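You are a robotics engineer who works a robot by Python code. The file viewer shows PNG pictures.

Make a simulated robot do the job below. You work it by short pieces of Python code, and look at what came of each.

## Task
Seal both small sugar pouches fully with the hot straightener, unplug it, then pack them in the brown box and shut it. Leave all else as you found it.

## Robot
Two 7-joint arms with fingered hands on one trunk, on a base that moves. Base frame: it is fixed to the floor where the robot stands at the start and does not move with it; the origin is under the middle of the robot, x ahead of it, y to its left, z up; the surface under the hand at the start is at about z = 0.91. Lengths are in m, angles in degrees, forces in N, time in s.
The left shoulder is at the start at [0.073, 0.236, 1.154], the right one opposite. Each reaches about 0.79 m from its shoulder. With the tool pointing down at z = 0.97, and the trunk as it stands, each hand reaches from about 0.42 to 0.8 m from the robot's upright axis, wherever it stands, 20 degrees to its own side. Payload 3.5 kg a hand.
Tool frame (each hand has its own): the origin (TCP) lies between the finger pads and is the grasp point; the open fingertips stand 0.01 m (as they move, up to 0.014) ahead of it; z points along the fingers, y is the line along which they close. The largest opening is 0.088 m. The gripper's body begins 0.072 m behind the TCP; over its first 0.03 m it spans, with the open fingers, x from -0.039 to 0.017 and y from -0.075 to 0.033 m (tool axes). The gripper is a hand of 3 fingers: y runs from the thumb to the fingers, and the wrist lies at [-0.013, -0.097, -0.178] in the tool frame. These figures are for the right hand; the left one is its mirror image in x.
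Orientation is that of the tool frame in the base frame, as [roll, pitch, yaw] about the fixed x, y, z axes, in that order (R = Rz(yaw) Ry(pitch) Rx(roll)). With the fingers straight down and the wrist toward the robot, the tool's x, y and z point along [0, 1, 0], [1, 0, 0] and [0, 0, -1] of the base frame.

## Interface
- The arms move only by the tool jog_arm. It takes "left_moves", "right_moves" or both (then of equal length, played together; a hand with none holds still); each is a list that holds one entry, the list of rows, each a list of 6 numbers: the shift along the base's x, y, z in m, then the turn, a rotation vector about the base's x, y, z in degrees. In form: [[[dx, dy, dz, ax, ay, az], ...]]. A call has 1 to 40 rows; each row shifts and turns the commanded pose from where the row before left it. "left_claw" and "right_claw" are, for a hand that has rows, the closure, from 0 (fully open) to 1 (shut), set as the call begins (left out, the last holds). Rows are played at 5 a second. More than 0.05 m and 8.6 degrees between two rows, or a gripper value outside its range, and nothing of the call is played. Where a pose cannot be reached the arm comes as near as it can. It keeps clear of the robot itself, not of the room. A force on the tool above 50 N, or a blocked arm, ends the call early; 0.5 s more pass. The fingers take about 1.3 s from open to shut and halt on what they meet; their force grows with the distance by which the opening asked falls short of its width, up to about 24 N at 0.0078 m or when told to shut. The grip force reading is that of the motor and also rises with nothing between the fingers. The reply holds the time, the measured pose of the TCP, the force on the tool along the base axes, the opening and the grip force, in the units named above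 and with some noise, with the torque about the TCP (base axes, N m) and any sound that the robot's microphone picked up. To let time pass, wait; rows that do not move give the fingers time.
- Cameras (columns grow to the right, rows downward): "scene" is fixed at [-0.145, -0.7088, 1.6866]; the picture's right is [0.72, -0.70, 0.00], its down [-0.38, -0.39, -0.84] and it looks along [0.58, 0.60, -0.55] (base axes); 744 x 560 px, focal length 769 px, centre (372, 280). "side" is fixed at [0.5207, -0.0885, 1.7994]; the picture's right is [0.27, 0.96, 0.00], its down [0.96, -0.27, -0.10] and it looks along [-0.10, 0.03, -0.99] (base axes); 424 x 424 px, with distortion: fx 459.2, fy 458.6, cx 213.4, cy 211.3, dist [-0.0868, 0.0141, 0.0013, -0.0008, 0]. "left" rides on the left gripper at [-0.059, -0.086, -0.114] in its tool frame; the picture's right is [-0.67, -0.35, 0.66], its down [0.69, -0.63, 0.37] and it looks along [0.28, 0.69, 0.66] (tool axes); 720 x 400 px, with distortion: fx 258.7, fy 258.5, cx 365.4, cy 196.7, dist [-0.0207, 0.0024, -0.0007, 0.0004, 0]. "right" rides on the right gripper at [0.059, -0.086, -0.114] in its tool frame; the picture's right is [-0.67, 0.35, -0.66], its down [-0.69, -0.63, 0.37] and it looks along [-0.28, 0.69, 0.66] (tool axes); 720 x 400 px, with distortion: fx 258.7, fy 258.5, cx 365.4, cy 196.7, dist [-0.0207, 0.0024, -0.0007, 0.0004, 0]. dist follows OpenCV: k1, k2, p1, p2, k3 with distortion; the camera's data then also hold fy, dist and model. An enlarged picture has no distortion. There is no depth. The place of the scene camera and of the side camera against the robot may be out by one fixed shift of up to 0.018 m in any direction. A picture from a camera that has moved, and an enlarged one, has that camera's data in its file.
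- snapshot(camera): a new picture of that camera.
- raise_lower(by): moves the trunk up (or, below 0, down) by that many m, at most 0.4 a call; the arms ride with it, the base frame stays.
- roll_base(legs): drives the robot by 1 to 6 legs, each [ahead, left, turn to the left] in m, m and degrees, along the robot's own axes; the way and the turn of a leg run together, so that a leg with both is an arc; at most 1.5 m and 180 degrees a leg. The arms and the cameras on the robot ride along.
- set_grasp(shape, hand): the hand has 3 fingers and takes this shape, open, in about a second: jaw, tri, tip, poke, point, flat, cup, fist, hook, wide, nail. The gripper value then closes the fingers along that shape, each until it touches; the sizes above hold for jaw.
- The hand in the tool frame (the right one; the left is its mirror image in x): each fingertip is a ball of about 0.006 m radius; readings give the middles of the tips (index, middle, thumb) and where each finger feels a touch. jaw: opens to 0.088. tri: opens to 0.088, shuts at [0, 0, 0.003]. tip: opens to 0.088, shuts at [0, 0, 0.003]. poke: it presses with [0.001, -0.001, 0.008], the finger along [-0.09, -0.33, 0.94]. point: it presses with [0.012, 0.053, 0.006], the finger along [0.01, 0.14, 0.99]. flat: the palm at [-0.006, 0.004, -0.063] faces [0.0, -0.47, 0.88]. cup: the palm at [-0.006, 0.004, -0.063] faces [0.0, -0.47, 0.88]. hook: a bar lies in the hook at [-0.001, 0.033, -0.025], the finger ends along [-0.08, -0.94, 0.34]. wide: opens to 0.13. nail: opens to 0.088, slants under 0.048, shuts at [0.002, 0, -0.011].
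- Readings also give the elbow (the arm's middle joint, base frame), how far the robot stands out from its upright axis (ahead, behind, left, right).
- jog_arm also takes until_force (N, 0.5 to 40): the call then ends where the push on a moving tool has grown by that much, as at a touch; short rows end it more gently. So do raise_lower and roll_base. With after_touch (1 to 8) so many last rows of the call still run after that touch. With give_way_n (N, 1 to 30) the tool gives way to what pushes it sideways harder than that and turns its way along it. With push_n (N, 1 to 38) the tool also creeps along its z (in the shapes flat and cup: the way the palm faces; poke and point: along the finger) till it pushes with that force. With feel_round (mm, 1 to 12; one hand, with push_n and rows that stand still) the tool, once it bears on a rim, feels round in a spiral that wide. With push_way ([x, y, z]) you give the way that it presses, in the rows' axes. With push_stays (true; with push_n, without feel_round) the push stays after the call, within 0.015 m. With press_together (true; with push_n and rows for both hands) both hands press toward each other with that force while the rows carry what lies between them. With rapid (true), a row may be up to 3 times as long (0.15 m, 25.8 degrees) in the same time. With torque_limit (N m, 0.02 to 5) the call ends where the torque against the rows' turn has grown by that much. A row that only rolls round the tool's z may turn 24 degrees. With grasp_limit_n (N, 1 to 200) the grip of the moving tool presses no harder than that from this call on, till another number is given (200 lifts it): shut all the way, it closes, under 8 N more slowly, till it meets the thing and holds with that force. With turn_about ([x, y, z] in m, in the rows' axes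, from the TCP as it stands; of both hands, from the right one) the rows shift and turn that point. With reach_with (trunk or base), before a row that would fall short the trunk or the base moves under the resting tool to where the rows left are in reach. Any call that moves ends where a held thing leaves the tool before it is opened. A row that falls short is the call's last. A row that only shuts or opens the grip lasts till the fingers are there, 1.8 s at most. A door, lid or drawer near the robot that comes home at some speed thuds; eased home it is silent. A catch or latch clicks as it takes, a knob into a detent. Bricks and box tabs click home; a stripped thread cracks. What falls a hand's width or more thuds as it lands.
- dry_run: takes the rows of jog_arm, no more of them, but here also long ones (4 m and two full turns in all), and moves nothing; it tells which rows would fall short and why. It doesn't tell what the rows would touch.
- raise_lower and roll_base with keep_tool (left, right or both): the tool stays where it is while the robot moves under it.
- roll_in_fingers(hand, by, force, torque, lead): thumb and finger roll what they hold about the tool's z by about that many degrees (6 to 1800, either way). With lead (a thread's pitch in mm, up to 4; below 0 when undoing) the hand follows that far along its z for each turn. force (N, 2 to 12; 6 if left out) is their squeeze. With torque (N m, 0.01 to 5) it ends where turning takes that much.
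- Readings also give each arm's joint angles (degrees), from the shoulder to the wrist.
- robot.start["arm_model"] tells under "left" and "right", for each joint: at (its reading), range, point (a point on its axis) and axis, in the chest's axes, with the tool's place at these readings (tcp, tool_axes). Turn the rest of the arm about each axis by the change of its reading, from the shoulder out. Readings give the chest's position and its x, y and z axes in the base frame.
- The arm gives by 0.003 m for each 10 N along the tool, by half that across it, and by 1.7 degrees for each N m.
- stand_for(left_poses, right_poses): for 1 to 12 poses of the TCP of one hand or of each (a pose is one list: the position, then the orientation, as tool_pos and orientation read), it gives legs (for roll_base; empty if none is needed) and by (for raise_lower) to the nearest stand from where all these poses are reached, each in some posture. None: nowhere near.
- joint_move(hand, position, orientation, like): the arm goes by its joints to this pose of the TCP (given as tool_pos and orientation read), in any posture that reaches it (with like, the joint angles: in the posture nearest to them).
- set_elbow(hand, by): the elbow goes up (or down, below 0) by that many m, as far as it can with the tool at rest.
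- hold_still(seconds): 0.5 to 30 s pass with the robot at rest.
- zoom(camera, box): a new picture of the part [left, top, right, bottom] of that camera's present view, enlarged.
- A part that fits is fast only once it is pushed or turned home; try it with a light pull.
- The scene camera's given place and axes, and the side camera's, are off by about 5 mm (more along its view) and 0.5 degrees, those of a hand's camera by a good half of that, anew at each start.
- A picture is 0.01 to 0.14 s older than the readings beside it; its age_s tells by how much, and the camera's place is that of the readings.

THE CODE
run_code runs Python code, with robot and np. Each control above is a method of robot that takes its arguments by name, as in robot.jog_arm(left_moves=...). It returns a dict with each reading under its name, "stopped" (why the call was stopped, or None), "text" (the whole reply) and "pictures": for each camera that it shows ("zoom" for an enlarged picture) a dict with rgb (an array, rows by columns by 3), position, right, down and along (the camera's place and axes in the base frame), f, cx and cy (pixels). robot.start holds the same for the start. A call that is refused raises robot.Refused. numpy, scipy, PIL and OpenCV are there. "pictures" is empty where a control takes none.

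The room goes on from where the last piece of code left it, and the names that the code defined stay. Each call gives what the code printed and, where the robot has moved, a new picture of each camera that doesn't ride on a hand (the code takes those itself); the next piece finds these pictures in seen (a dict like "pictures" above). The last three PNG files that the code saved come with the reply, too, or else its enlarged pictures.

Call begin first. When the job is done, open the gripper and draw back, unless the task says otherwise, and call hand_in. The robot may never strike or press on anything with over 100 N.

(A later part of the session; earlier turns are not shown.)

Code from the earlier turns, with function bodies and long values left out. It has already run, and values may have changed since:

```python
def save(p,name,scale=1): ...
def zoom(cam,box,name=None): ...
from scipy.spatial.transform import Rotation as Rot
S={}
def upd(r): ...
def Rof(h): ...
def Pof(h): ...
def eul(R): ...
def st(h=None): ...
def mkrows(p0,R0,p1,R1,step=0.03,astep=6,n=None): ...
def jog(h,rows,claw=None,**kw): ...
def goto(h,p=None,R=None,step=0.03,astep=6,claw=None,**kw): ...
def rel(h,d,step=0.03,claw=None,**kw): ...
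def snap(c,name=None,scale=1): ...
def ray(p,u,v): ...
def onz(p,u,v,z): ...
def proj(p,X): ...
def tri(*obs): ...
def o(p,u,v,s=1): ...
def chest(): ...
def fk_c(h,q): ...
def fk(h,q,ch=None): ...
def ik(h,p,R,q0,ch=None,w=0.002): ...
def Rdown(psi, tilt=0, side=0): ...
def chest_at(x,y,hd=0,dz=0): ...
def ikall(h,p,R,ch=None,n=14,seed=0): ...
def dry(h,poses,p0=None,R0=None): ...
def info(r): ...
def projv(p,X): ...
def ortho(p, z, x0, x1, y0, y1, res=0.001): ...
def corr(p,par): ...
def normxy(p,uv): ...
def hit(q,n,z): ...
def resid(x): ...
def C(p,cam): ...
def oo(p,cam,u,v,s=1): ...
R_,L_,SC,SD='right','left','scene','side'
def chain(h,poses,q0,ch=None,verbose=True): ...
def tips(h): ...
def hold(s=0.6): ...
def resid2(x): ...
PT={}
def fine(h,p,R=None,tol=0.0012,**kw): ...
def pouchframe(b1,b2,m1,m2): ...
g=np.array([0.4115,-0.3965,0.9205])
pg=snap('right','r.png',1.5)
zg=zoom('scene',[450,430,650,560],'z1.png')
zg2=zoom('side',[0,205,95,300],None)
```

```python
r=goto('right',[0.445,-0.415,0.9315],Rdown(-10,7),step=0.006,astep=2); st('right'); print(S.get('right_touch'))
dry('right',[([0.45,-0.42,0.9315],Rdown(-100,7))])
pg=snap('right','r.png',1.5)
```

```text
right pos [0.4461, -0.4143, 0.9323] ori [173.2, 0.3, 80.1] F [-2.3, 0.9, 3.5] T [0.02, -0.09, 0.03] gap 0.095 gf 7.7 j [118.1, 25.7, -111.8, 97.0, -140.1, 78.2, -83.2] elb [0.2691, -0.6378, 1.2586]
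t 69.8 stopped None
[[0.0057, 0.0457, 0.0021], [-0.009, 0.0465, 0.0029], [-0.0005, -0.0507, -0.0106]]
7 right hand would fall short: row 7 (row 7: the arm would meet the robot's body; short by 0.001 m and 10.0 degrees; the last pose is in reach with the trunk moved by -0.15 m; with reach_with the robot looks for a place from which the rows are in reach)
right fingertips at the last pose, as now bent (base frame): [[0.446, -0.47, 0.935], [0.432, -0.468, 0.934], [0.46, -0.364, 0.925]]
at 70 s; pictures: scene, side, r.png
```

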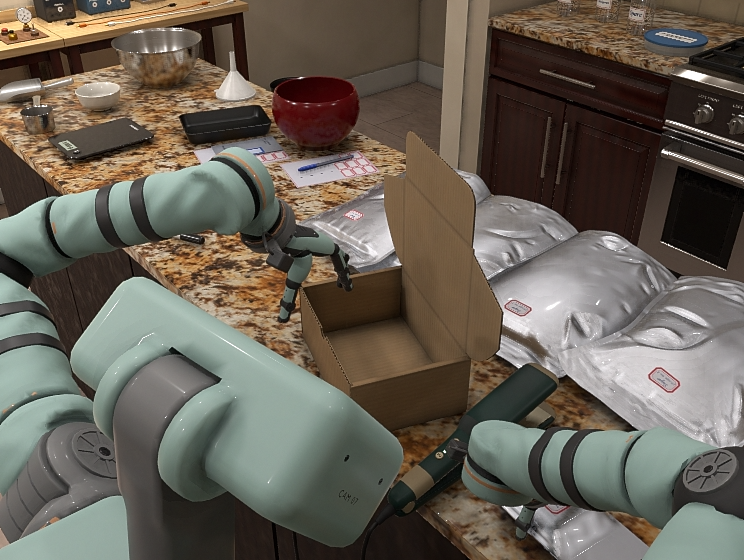

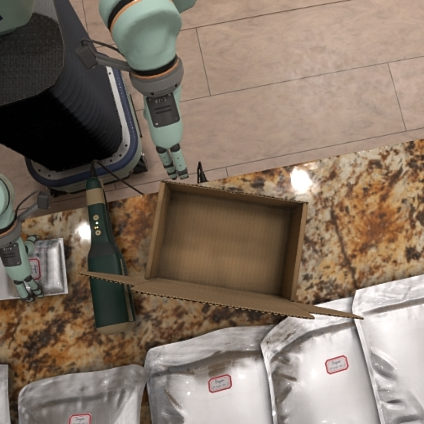

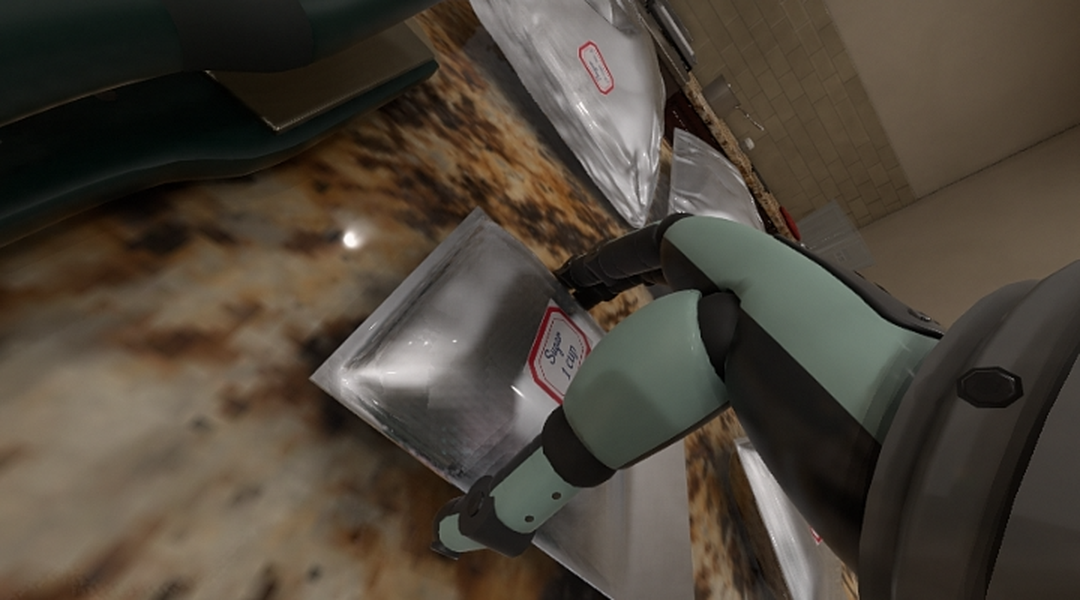

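```python
r=goto('right',[0.435,-0.45,0.932],Rdown(-30,7),step=0.006,astep=3); info(r); st('right')
r=goto('right',[0.435,-0.455,0.932],Rdown(-75,7),step=0.006,astep=3); info(r); st('right'); print(S.get('right_touch'))
pg=snap('right','r.png',1.5)
```

```text
right joints allow a turn about the tool's z of: [280.0, -80.0]
right pos [0.4342, -0.45, 0.9328] ori [172.9, -0.2, 59.8] F [0.9, 2.5, 3.4] T [-0.09, -0.07, 0.04] gap 0.0964 gf 7.3 j [119.3, 24.9, -112.4, 97.2, -136.3, 92.1, -75.2] elb [0.269, -0.6311, 1.2624]
t 71.6 stopped None
right joints allow a turn about the tool's z of: [50.0, -130.0]
right pos [0.4361, -0.4561, 0.9313] ori [172.9, -0.2, 15.1] F [2.2, 1.5, 5.5] T [-0.16, -0.06, 0.06] gap 0.0965 gf 8.0 j [117.6, 11.1, -114.7, 67.9, -119.0, 116.4, -72.0] elb [0.2646, -0.569, 1.2337]
t 75.0 stopped None
[[0.0063, 0.0463, 0.0024], [-0.0092, 0.0473, 0.0043], [0.0011, -0.0516, -0.0109]]
at 75 s; pictures: scene, side, r.png
```

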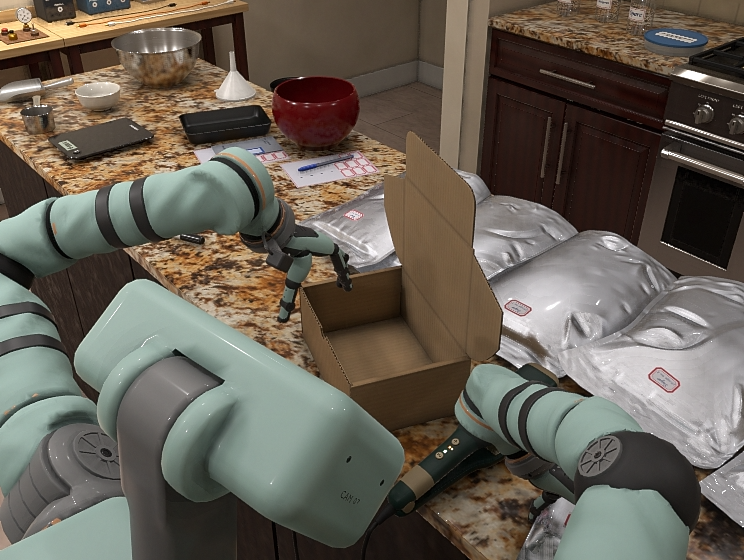

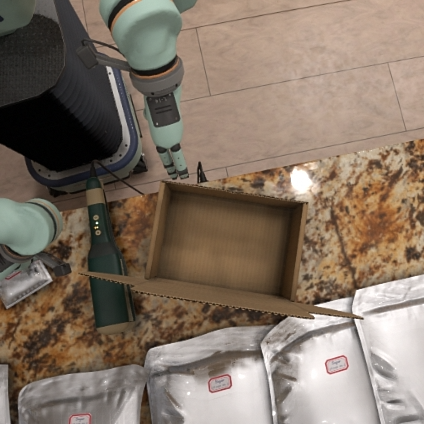

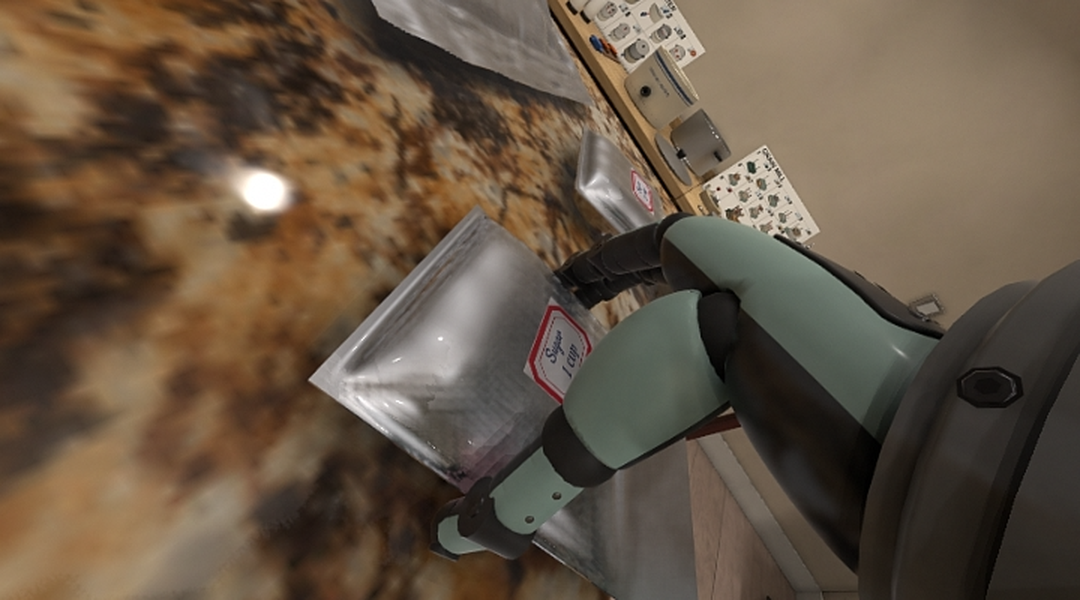

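```python
r=jog('right',[[0]*6]*5,claw=0.0)
r=goto('right',Pof('right')+[0,-0.0,0.05],step=0.02)
r=goto('right',[0.43,-0.62,1.14],Rdown(-10)); info(r); st('right')
q,ep,er=ik('right',np.array([0.42,-0.62,1.14]),Rdown(40),[85,60,-75,110,80,-60,60]); print(q,ep,er)
r=upd(robot.joint_move(hand='right',position=[0.42,-0.62,1.14],orientation=list(eul(Rdown(40))),like=list(q))); info(r); st('right')
pg=snap('right','r.png',1.5)
```

```text
right joints allow a turn about the tool's z of: [150.0, -30.0]
right pos [0.4293, -0.6204, 1.1405] ori [180.0, -0.4, 79.8] F [-0.1, 0.6, -0.1] T [-0.02, 0.04, 0.0] gap 0.1288 gf 0.1 j [136.8, 72.3, -109.0, 110.9, -114.6, 80.6, -127.1] elb [0.149, -0.8396, 1.3501]
t 82.1 stopped None
[ 96.4992  78.5473 -61.3213 104.9943 123.7429 -79.8177  35.2901] 5.8312597183740025e-06 0.001331567779418834

right pos [0.4208, -0.619, 1.14] ori [-180.0, 0.0, 130.0] F [-0.2, -0.6, -0.6] T [0.02, -0.01, 0.03] gap 0.1288 gf 0.1 j [95.9, 78.6, -60.7, 105.7, 123.3, -79.8, 35.9] elb [0.1621, -0.8948, 1.2435]
t 86.8 stopped None
at 87 s; pictures: scene, side, r.png
```

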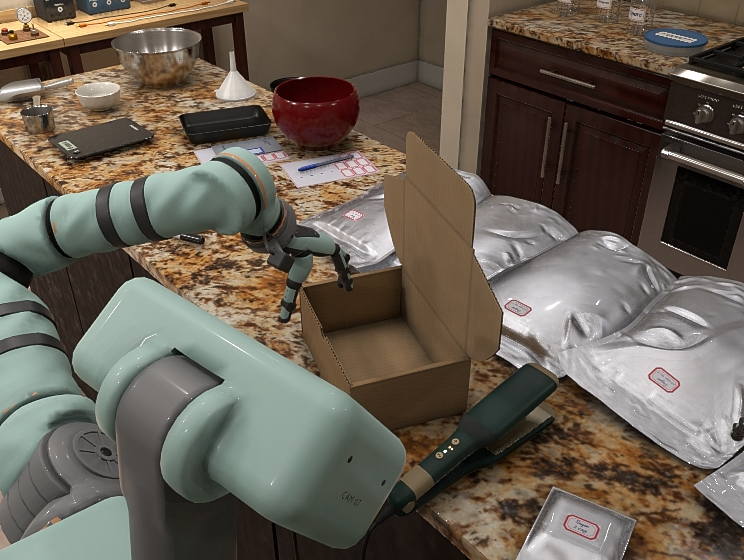

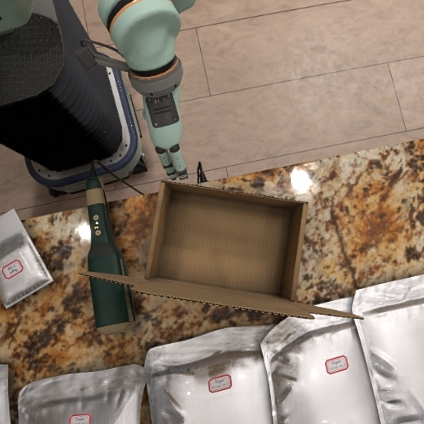

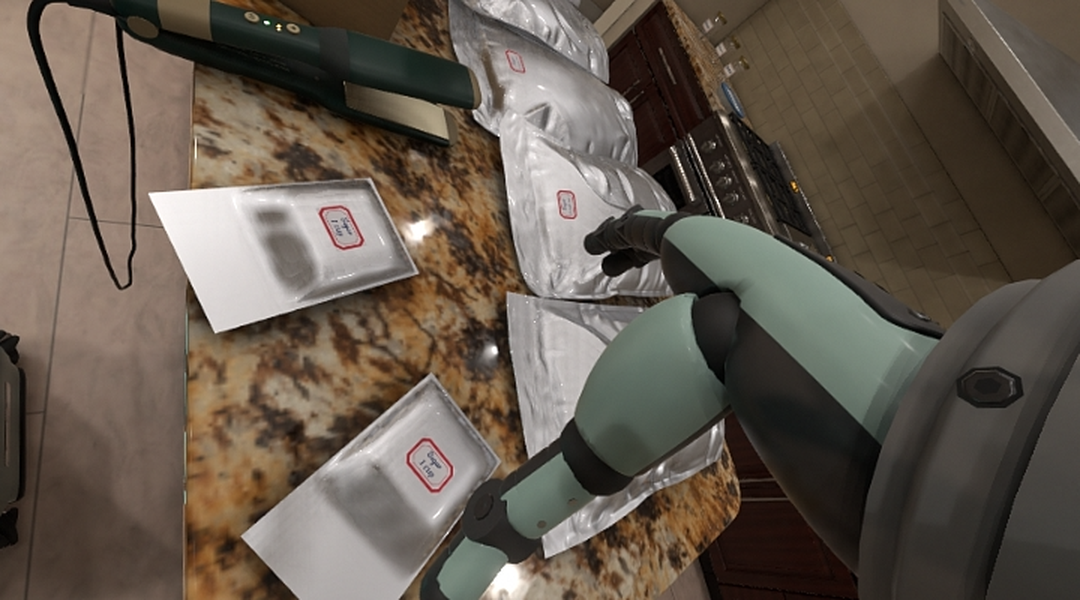

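```python
def pz(p,cam,u,v,z=0.932,s=1): return onz(C(p,cam),(u+.5)/s,(v+.5)/s,z)
cs=[pz(pg,R_,*uv,s=1.5) for uv in [(371,177),(418,273),(148,192),(215,333)]]
print(cs)
b,m,hd,d=pouchframe(*cs); print(b,m,hd)
g=b+0.055*d; g[2]=0.928; psi=(hd-90)%360; print(g,psi)
yv=np.array([np.cos(np.radians(psi)),np.sin(np.radians(psi)),0])
g=g+0.001*yv
dry('right',[(g+[0,0,0.08],Rdown(psi,7)),(g,Rdown(psi,7)),([0.50,-0.46,0.93],Rdown(50,7)),([0.51,-0.46,0.93],Rdown(-4,7)),([0.519,-0.385,0.93],Rdown(-4,7))])
```

```text
[array([ 0.4752, -0.3887,  0.932 ]), array([ 0.5015, -0.4906,  0.932 ]), array([ 0.3198, -0.4312,  0.932 ]), array([ 0.3478, -0.5334,  0.932 ])]
[ 0.4884 -0.4397  0.932 ] [ 0.3338 -0.4823  0.932 ] -164.58339256233222
[ 0.4354 -0.4543  0.928 ] 105.41660743766778
15 every row is in reach
right fingertips at the last pose, as now bent (base frame): [[0.587, -0.386, 0.951], [0.587, -0.4, 0.95], [0.446, -0.381, 0.934]]
at 87 s; pictures: scene, side
```

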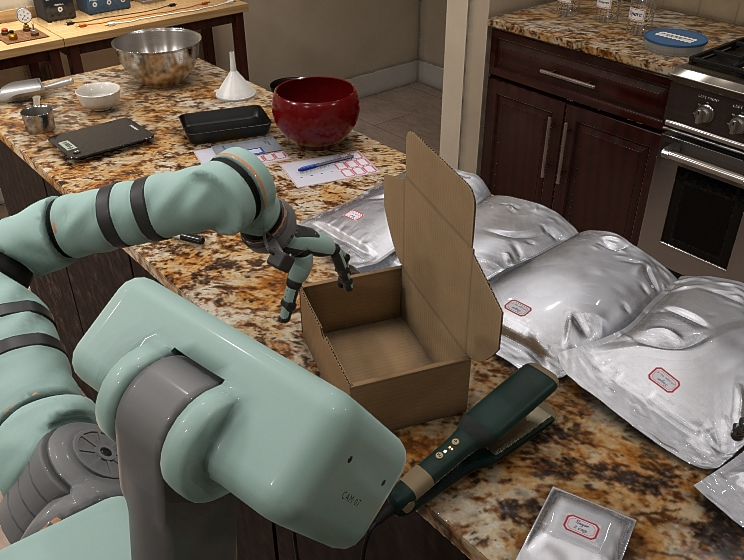

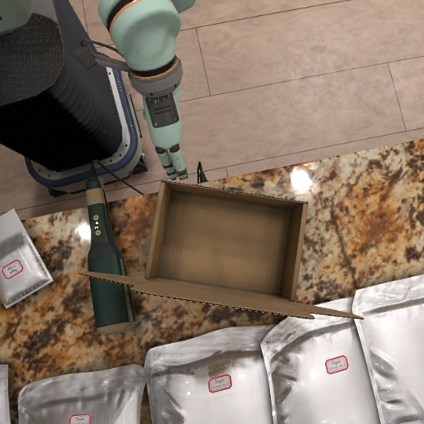

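```python
r=goto('right',g+[0,0,0.07],Rdown(psi,7)); info(r)
r=fine('right',g+[0,0,0.04],Rdown(psi,7)); st('right')
r=goto('right',g+[0,0,-0.003],Rdown(psi,7),step=0.006,until_force=4); st('right')
r=jog('right',[[0]*6]*10,claw=1.0,grasp_limit_n=8); st('right'); print(S['right_mean force'],S.get('right_touch'),S['right_fingertips'])
r=goto('right',[*Pof('right')[:2],0.931],step=0.002); hold(0.8); st('right'); print(S['right_mean force'],S.get('right_touch'),S['right_fingertips'])
pg=snap('right','r.png',1.5)
```

```text
right joints allow a turn about the tool's z of: [190.0, -40.0]
right pos [0.4358, -0.4535, 0.9694] ori [173.0, -0.2, -164.5] F [0.1, -0.5, 1.0] T [-0.01, -0.03, 0.0] gap 0.1288 gf 0.0 j [78.4, 37.8, -54.1, 73.6, 138.6, -88.9, -33.8] elb [0.266, -0.7602, 1.1017]
t 92.5 stopped None
right pos [0.4346, -0.456, 0.926] ori [172.9, 0.3, -164.6] F [-0.2, 0.1, 0.3] T [0.02, 0.0, 0.0] gap 0.1288 gf 0.0 j [73.7, 36.2, -54.1, 72.9, 134.5, -86.1, -38.2] elb [0.2597, -0.7539, 1.0767]
t 94.7 stopped None
right pos [0.4349, -0.4557, 0.9275] ori [172.6, 0.3, -164.5] F [-0.4, -2.1, 7.2] T [0.16, 0.05, 0.03] gap 0.0979 gf 4.8 j [73.8, 36.3, -53.9, 72.8, 134.9, -86.3, -38.3] elb [0.2612, -0.7592, 1.0755]
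t 98.0 stopped None
[0.12, -0.49, 3.37] [[0.0042, 0.0516, 0.0021], [-0.0087, 0.0547, 0.0046], [0.0009, -0.048, -0.0173]] [[0.0049, 0.055, 0.0], [-0.0082, 0.0541, 0.0004], [0.0003, -0.0537, -0.0013]]
right pos [0.4344, -0.4566, 0.9291] ori [172.9, 0.3, -164.6] F [0.9, -2.2, 4.1] T [0.07, 0.02, 0.04] gap 0.096 gf 8.1 j [74.1, 36.4, -53.9, 73.0, 135.0, -86.5, -37.7] elb [0.2583, -0.7568, 1.0737]
t 99.7 stopped None
[1.0, -2.22, 3.37] [[0.0051, 0.0501, 0.0038], [-0.0091, 0.0503, 0.0027], [0.0008, -0.0475, -0.0151]] [[0.0048, 0.0524, 0.001], [-0.0101, 0.0536, 0.0015], [0.0011, -0.0507, 0.0003]]
at 100 s; pictures: scene, side, r.png
```

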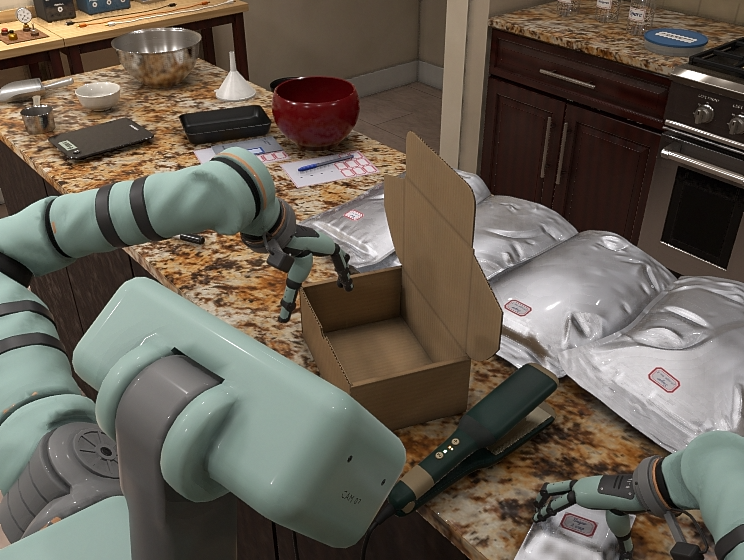

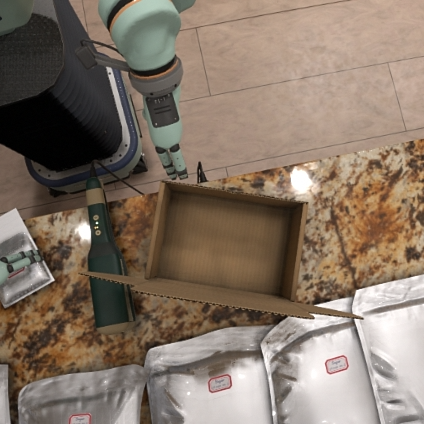

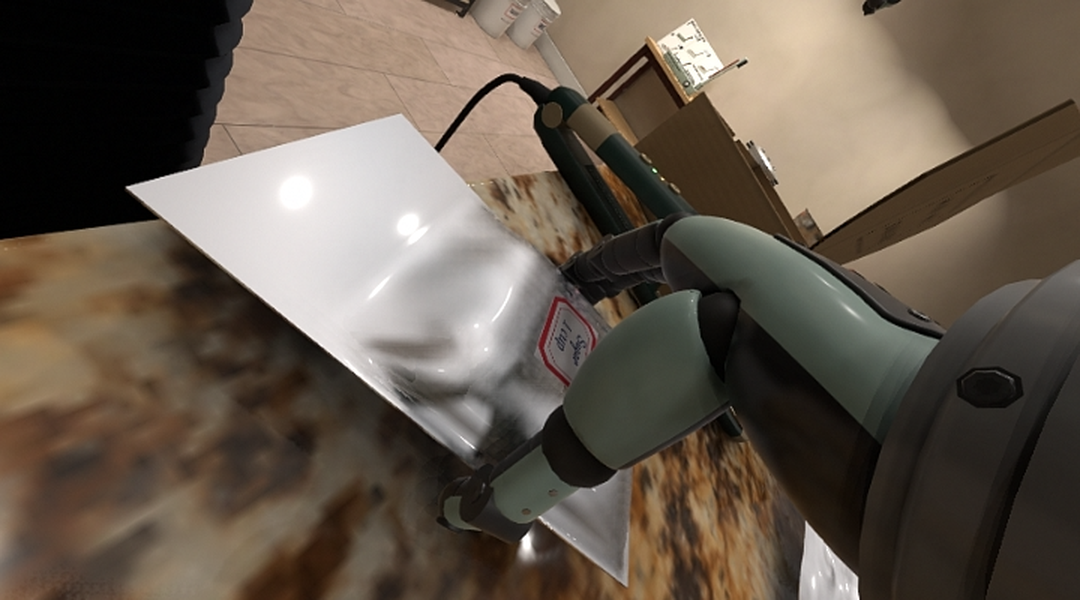

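```python
r=goto('right',[0.48,-0.46,0.931],Rdown(80,7),step=0.006,astep=3); info(r); st('right')
r=goto('right',[0.513,-0.455,0.931],Rdown(-4.4,7),step=0.006,astep=3); info(r); hold(0.6); st('right'); print(S['right_mean force'],S.get('right_touch'))
pg=snap('right','r.png',1.5)
zg=zoom('scene',[460,360,660,510],'z1.png')
zg2=zoom('side',[0,240,130,370],None); save(zg2,'z3.png',2)
```

```text
right joints allow a turn about the tool's z of: [140.0, -60.0]
right pos [0.4814, -0.4578, 0.9325] ori [172.8, 0.2, 170.2] F [-2.2, 0.7, 6.2] T [0.14, -0.03, 0.04] gap 0.0948 gf 5.0 j [75.2, 40.1, -56.9, 76.2, 119.3, -67.1, -20.8] elb [0.2543, -0.7705, 1.0878]
t 101.9 stopped None
right joints allow a turn about the tool's z of: [50.0, -120.0]
right pos [0.5127, -0.457, 0.9298] ori [172.9, 0.2, 85.4] F [0.2, 2.8, 8.0] T [-0.01, -0.25, 0.09] gap 0.0962 gf 5.0 j [83.4, 33.0, -69.8, 88.9, 66.4, -96.3, 110.0] elb [0.2769, -0.7232, 1.1063]
t 108.8 stopped None
[0.25, 2.5, 7.39] [[0.0051, 0.0493, 0.0032], [-0.0093, 0.0498, 0.0039], [0.002, -0.0463, -0.018]]
at 109 s; pictures: scene, side, r.png, z1.png, z3.png
```

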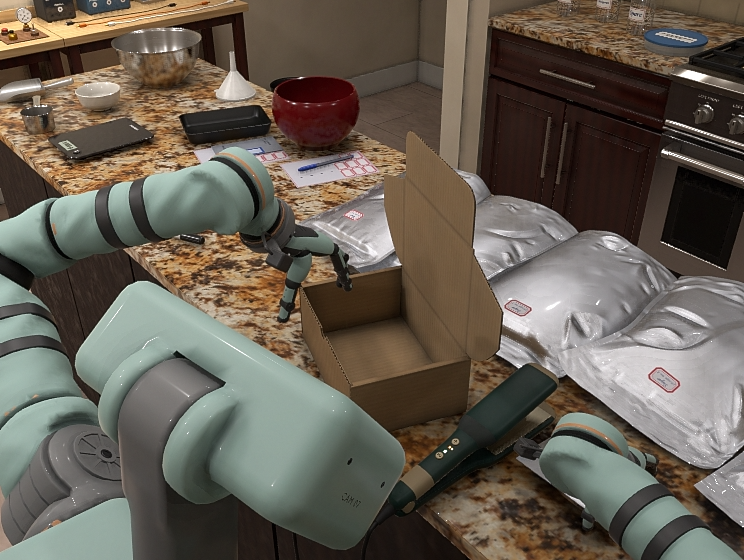

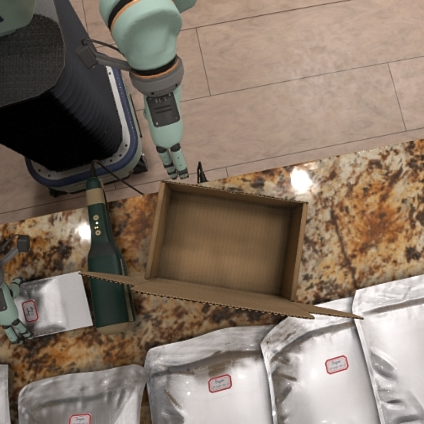

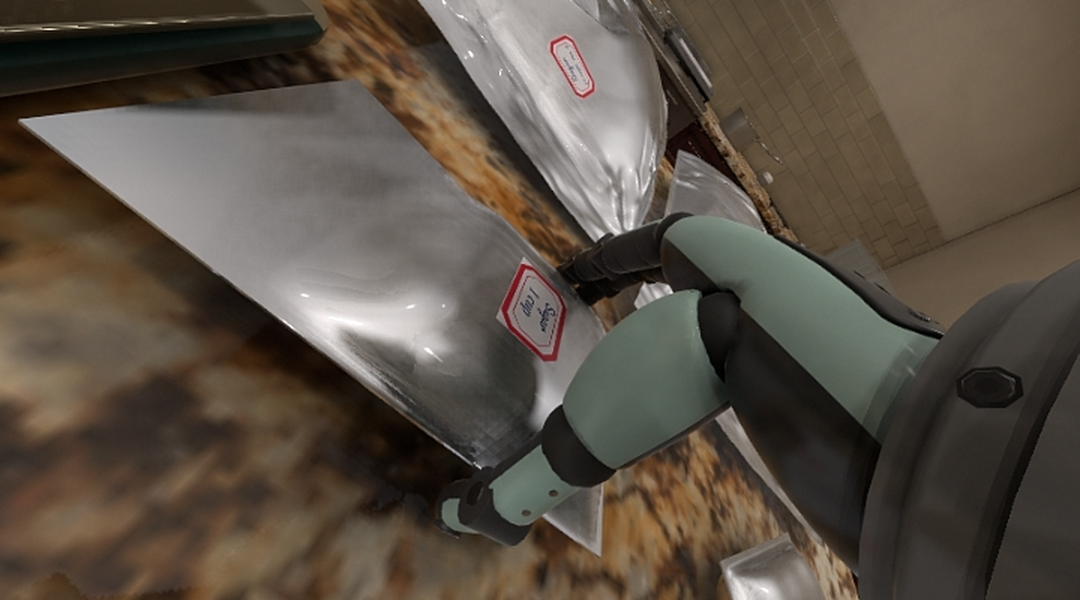

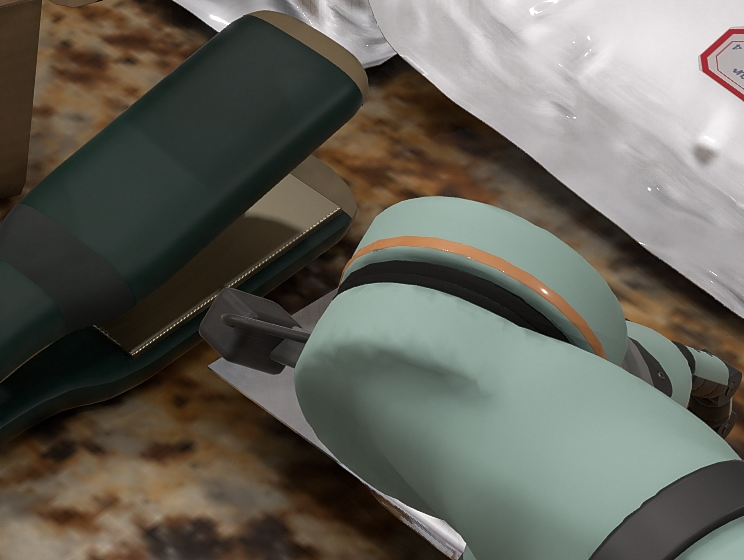

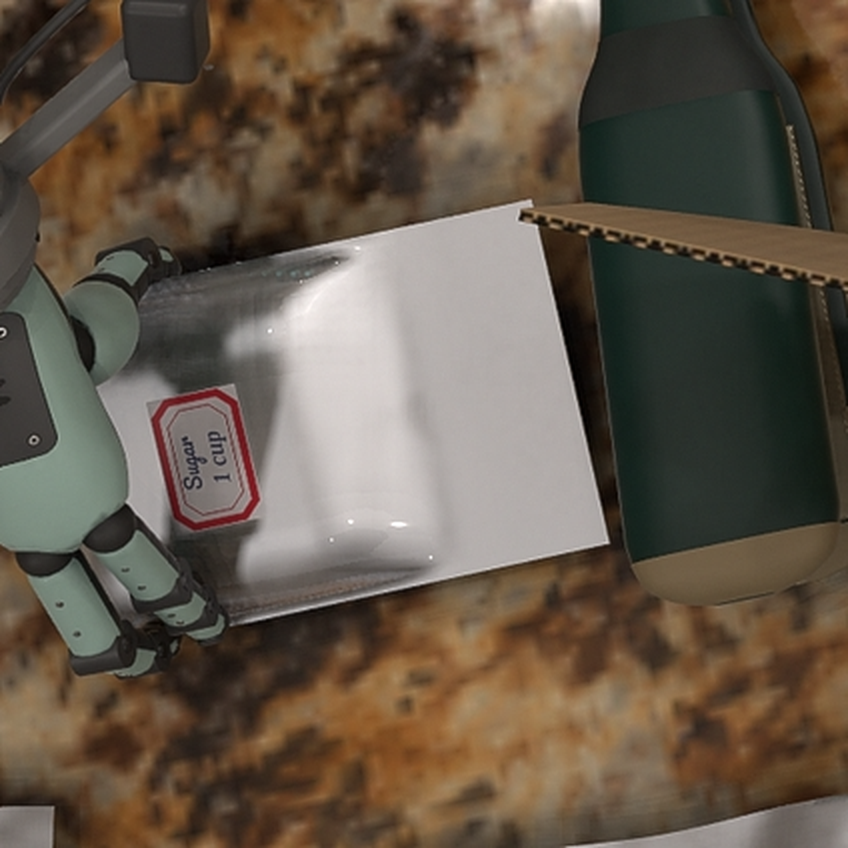

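```python
mn,e1=tri(oo(pg,R_,18,120,1.5),oo(zg,SC,207,366),oo(zg2,SD,531,199,2)); mf,e2=tri(oo(pg,R_,358,80,1.5),oo(zg2,SD,609,544,2))
print(mn,e1,mf,e2, np.degrees(np.arctan2(*(mf-mn)[[1,0]])))
print('plate far',tri(oo(pg,R_,316,18,1.5),oo(zg,SC,340,209)))
print('bn',pz(pg,R_,601,557,s=1.5))
U=(PT['plate_far_R']-PT['plate_near_R']);U[2]=0;U/=np.linalg.norm(U); V=np.array([-U[1],U[0],0]); P0=PT['plate_near_R'].copy()
def pl_uv(X): return np.array([(X-P0)@U,(X-P0)@V,X[2]])
print(pl_uv(mn),pl_uv(mf),pl_uv(PT['plate_far_R']))
```

```text
[ 0.4706 -0.3331  0.9423] [0.001, 0.0005, 0.0005] [ 0.5751 -0.3394  0.9267] [0.0005, 0.0005] -3.4049931171077406
plate far (array([ 0.5861, -0.3113,  0.9263]), [0.0001, 0.0001])
bn [ 0.4648 -0.5035  0.932 ]
[ 0.0059 -0.0277  0.9423] [ 0.1106 -0.0259  0.9267] [0.115  0.     0.9319]
at 109 s; pictures: none, as the robot has not moved
```

```python
r=jog('right',[[0]*6]*6,claw=0.0); hold(1.0)
pg=snap('right','r.png',1.5)
zg2=zoom('side',[0,240,130,370],None); save(zg2,'z3.png',2)
```

```text
at 113 s; pictures: scene, side, r.png, z3.png
```

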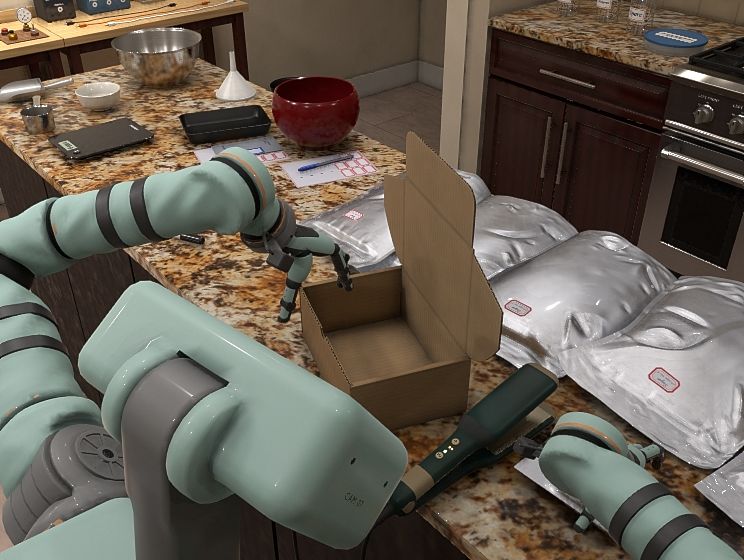

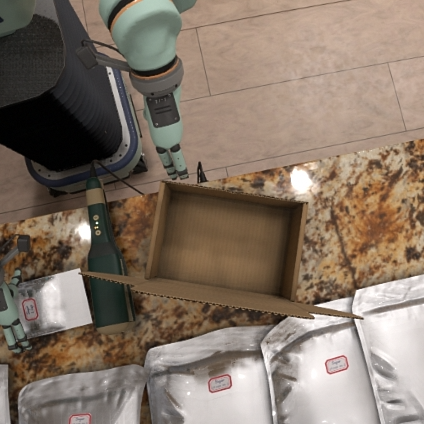

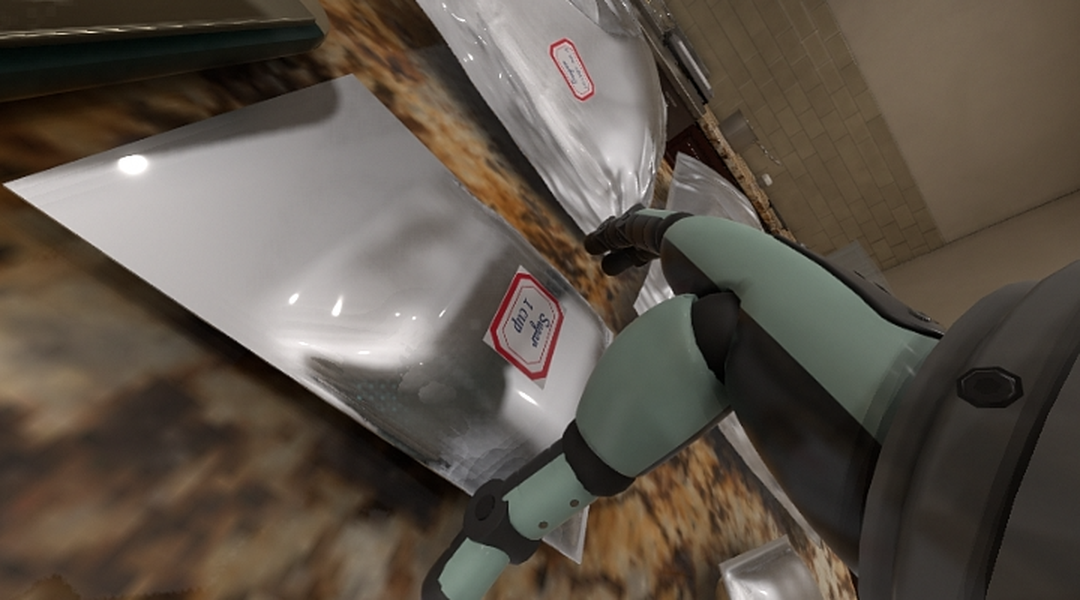

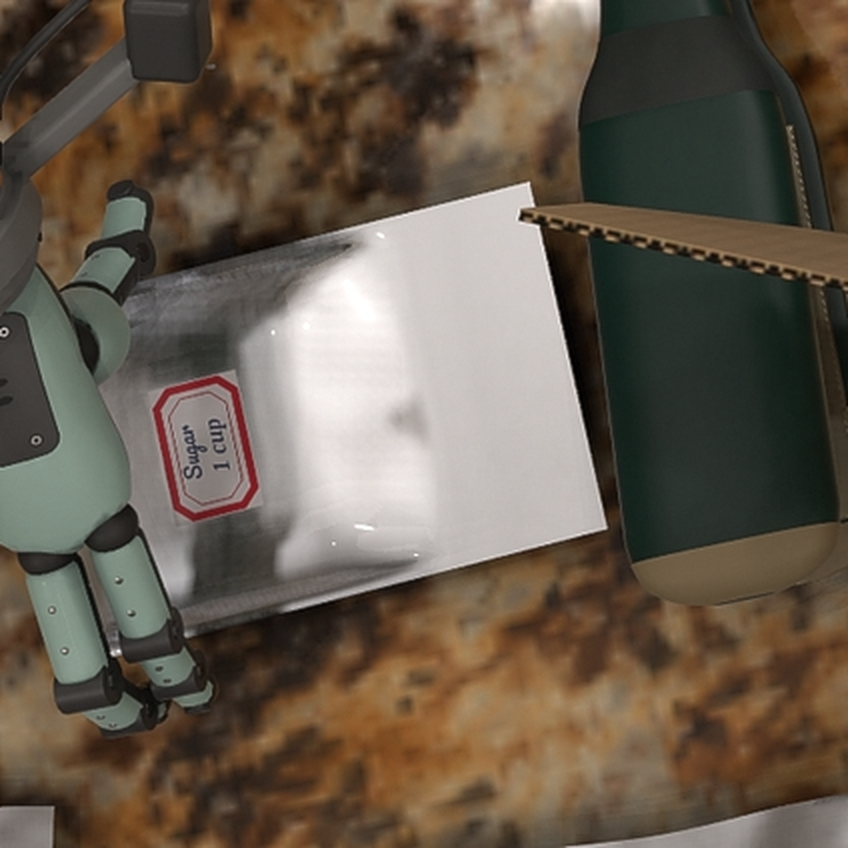

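```python
mn,e1=tri(oo(pg,R_,3,184,1.5),oo(zg2,SD,529,182,2)); mf,e2=tri(oo(pg,R_,353,74,1.5),oo(zg2,SD,607,528,2))
print(mn,e1,mf,e2); ang=np.degrees(np.arctan2(*(mf-mn)[[1,0]])); print(ang,pl_uv(mn),pl_uv(mf), pz(pg,R_,580,564,s=1.5))
d=np.array([-np.sin(np.radians(ang)),np.cos(np.radians(ang)),0]); yv=np.array([d[1],-d[0],0])
g=(mn+mf)/2-0.130*d+0.002*yv; g[2]=0.9205; print(g)
r=goto('right',g+[0,0,0.008],Rdown(ang,6),step=0.01); r=fine('right',g,Rdown(ang,6),step=0.004); st('right')
r=jog('right',[[0]*6]*10,claw=1.0,grasp_limit_n=7); st('right'); print(S['right_mean force'],S.get('right_touch'),tips('right'))
pg=snap('right','r.png',1.5)
zg2=zoom('side',[0,240,130,370],None); save(zg2,'z3.png',2)
```

```text
[ 0.4652 -0.3355  0.9317] [0.0003, 0.0003] [ 0.5703 -0.3379  0.9314] [0.0, 0.0]
-1.3118428789379688 [ 0.0007 -0.0305  0.9317] [ 0.1058 -0.0248  0.9314] [ 0.4611 -0.495   0.932 ]
[ 0.5168 -0.4667  0.9205]
right pos [0.5168, -0.4677, 0.9209] ori [174.2, 0.1, 88.8] F [-0.2, -0.1, 1.0] T [0.01, 0.01, 0.01] gap 0.1298 gf 0.1 j [81.8, 35.1, -69.2, 89.2, 65.6, -91.3, 103.7] elb [0.273, -0.7374, 1.1009]
t 115.0 stopped None
right pos [0.5172, -0.4677, 0.9213] ori [174.1, 0.1, 88.7] F [1.0, -0.4, 2.5] T [0.01, -0.07, -0.04] gap 0.1053 gf 7.6 j [81.8, 35.1, -69.3, 89.2, 65.5, -91.3, 103.8] elb [0.273, -0.7374, 1.1009]
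t 118.0 stopped None
[0.61, 0.07, 1.86] [[0.0051, 0.053, -0.005], [-0.01, 0.0522, -0.0044], [-0.0013, -0.0532, -0.0157]] [[ 0.5731 -0.4633  0.9286]
 [ 0.5717 -0.4776  0.9271]
 [ 0.4561 -0.4653  0.9204]]
at 118 s; pictures: scene, side, r.png, z3.png
```

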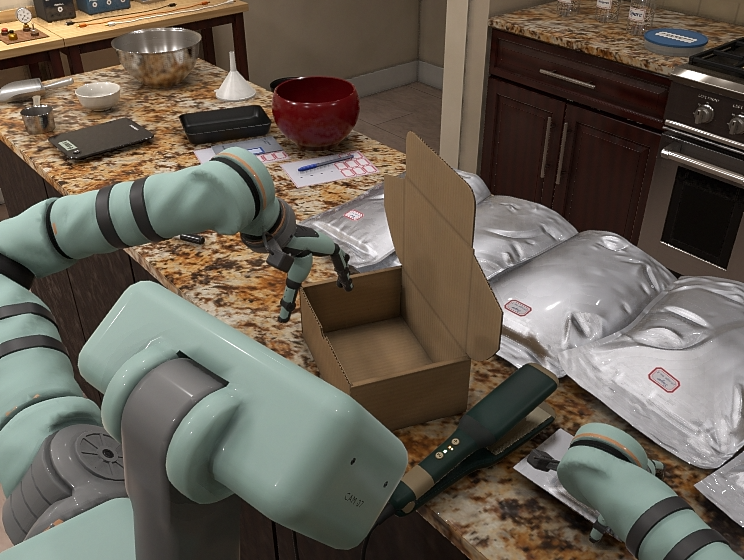

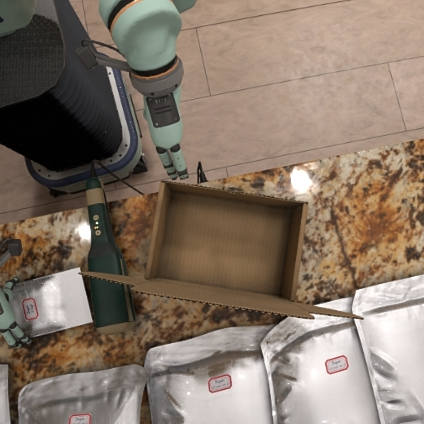

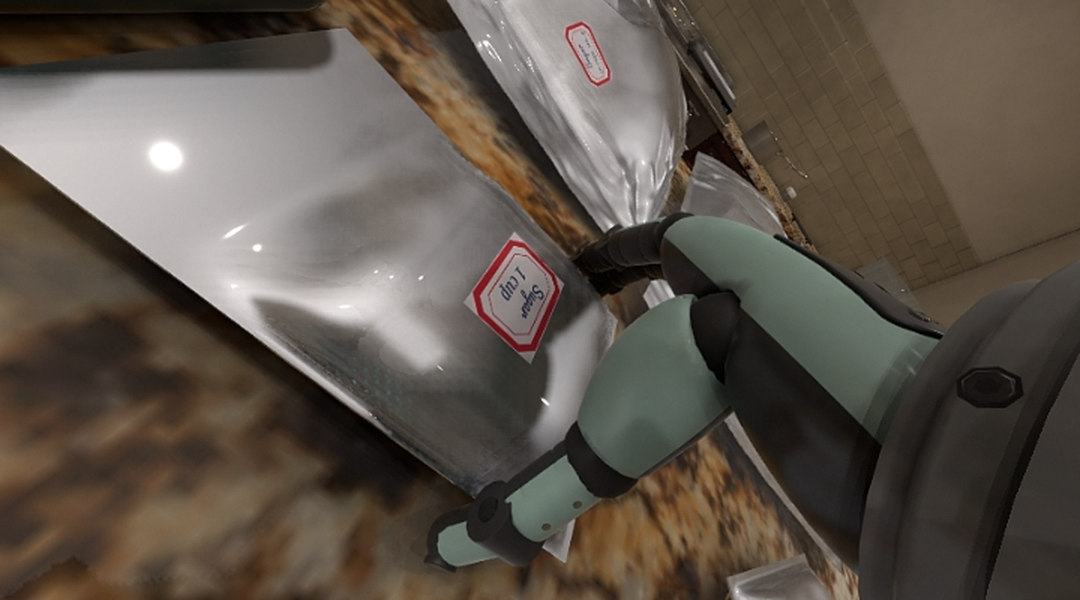

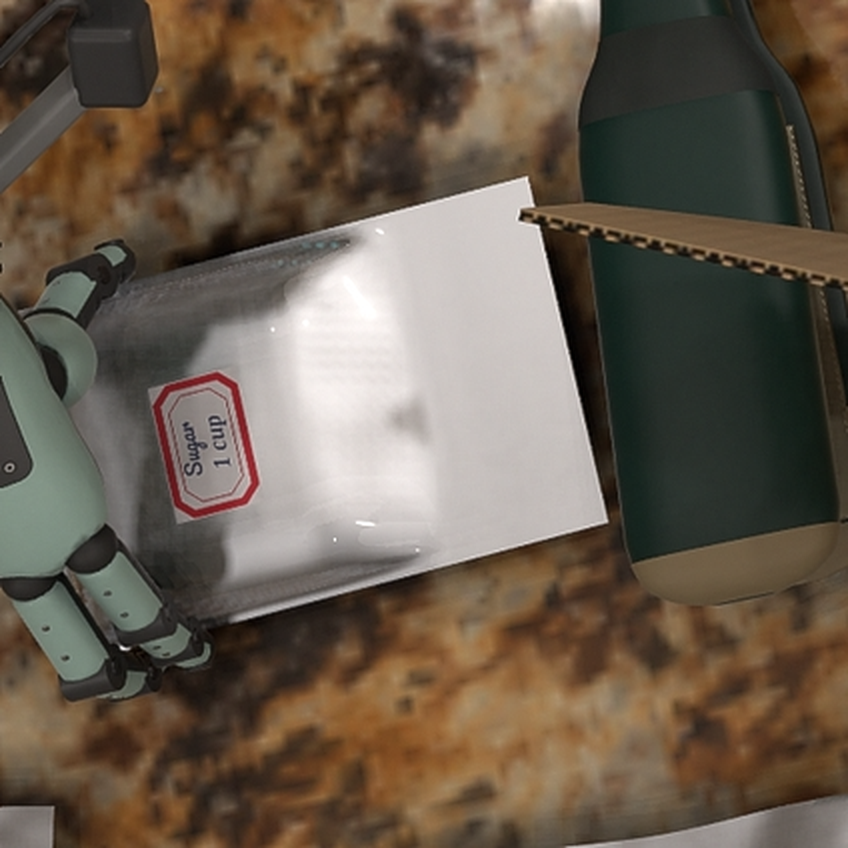

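```python
mn=pz(zg2,SD,528,176,s=2); mf=pz(zg2,SD,608,522,s=2); ang=np.degrees(np.arctan2(*(mf-mn)[[1,0]])); print(ang,pl_uv(mn),pl_uv(mf))
PA=np.degrees(np.arctan2(U[1],U[0]))
def plan_align(mn,mf,v_target,u_target=0.0575):
    ang=np.degrees(np.arctan2(*(mf-mn)[[1,0]])); Rz=Rot.from_euler('z',PA-ang,degrees=True).as_matrix()
    mc=(mn+mf)/2; tgt=P0+U*u_target+V*v_target; tgt[2]=mc[2]
    return tgt+Rz@(Pof('right')-mc), Rz@Rof('right')
pt,Rt=plan_align(mn,mf,-0.015); print(pt,eul(Rt))
Rt=Rot.from_rotvec(U*5,degrees=True).as_matrix()@Rt; pt[2]=0.920
r=goto('right',pt,Rt,step=0.003,astep=1.5); hold(0.6); st('right'); print(S['right_mean force'],S.get('right_touch'))
pg=snap('right','r.png',1.5)
zg=zoom('scene',[460,360,660,510],'z1.png')
zg2=zoom('side',[0,240,130,370],None); save(zg2,'z3.png',2)
```

```text
-0.8743427680827937 [-0.0008 -0.0305  0.932 ] [ 0.1041 -0.0241  0.932 ]
[ 0.5159 -0.4557  0.9213] [174.1      0.1     85.1733]
right pos [0.5147, -0.4556, 0.9219] ori [174.2, -4.8, 85.3] F [0.4, -2.4, 3.8] T [0.03, 0.04, 0.03] gap 0.1046 gf 6.5 j [80.8, 34.0, -68.0, 89.2, 64.3, -91.1, 109.2] elb [0.2706, -0.7336, 1.0941]
t 120.0 stopped None
[0.29, -2.04, 3.9] [[0.0046, 0.0519, -0.0065], [-0.0091, 0.0516, -0.0068], [-0.0011, -0.0516, -0.017]]
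at 120 s; pictures: scene, side, r.png, z1.png, z3.png
```

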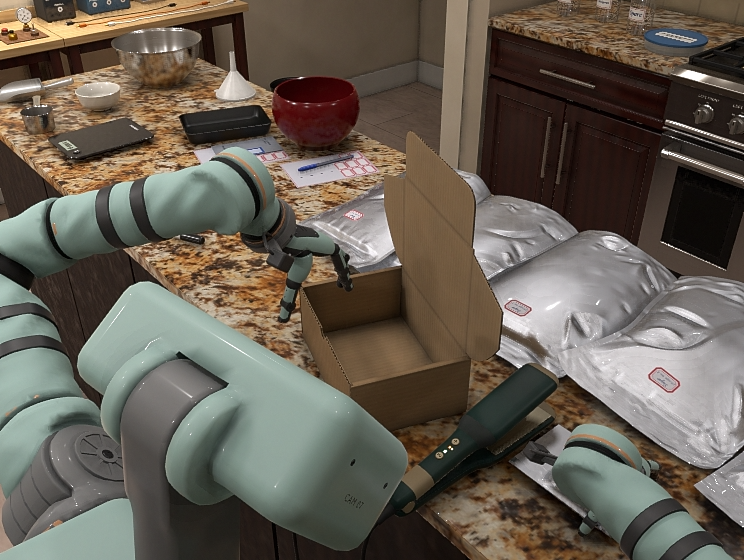

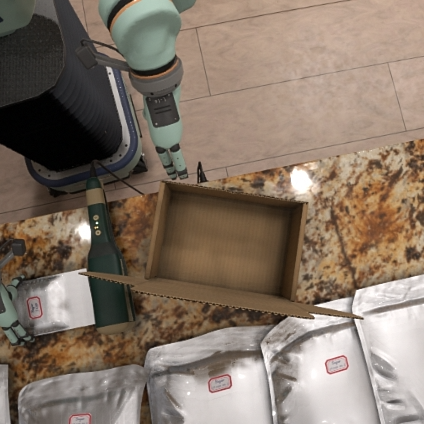

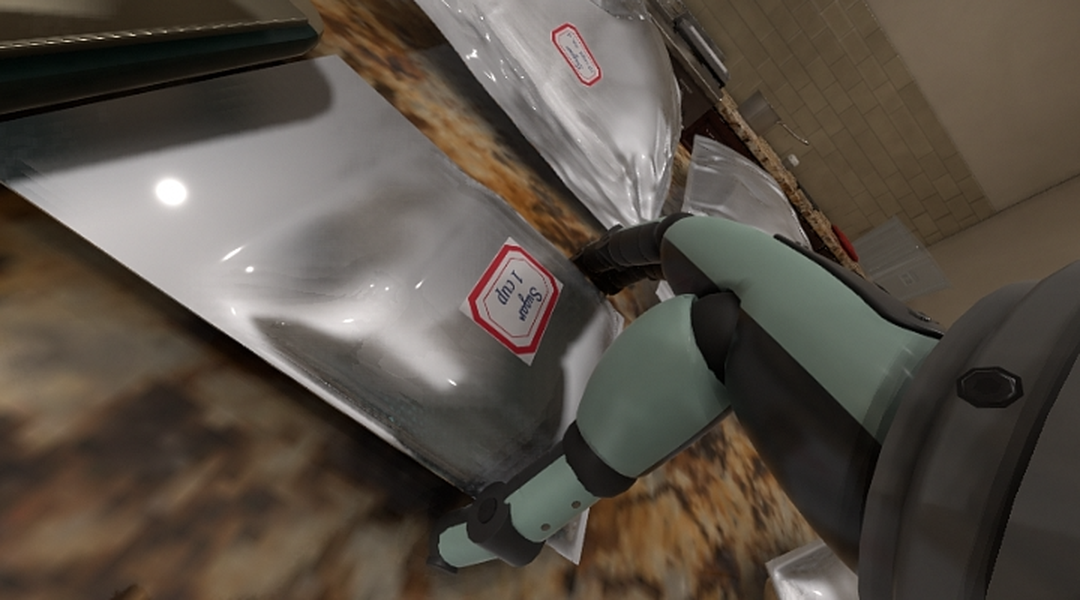

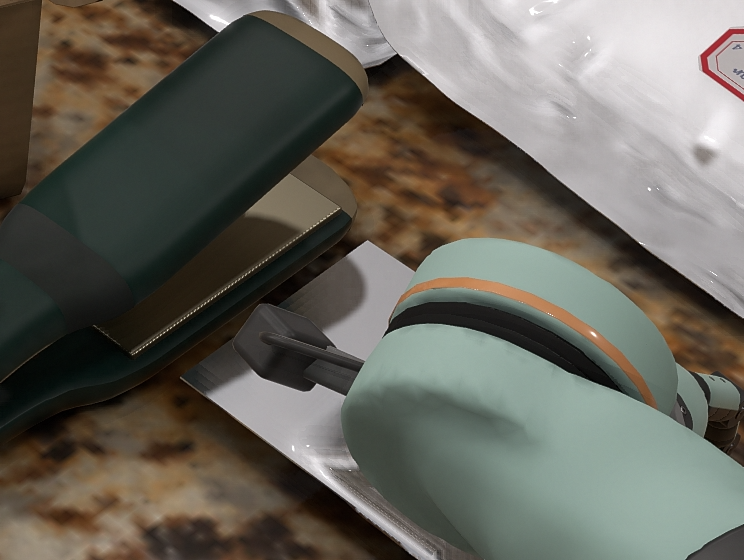

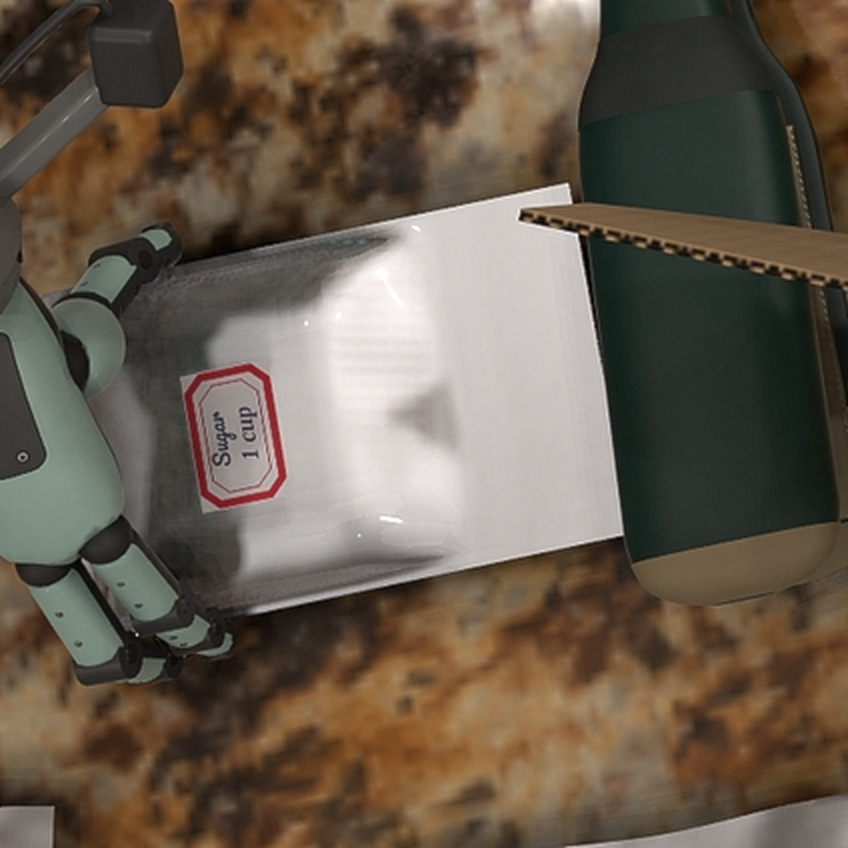

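```python
mn,e1=tri(oo(zg,SC,180,376),oo(zg2,SD,569,183,2)); mf,e2=tri(oo(pg,R_,337,55,1.5),oo(zg,SC,367,240))
print(pl_uv(mn),e1,pl_uv(mf),e2)
print(pl_uv(pz(zg,SC,180,376)),pl_uv(pz(zg,SC,367,240)),pl_uv(pz(zg,SC,132,354,0.931)),pl_uv(pz(zg,SC,340,209,0.931)))
```

```text
[ 0.0037 -0.0189  0.932 ] [0.0001, 0.0001] [ 0.1088 -0.0171  0.9317] [0.0004, 0.0004]
[ 0.0038 -0.0189  0.932 ] [ 0.1087 -0.0177  0.932 ] [-0.0006 -0.0002  0.931 ] [0.115  0.0001 0.931 ]
at 120 s; pictures: none, as the robot has not moved
```

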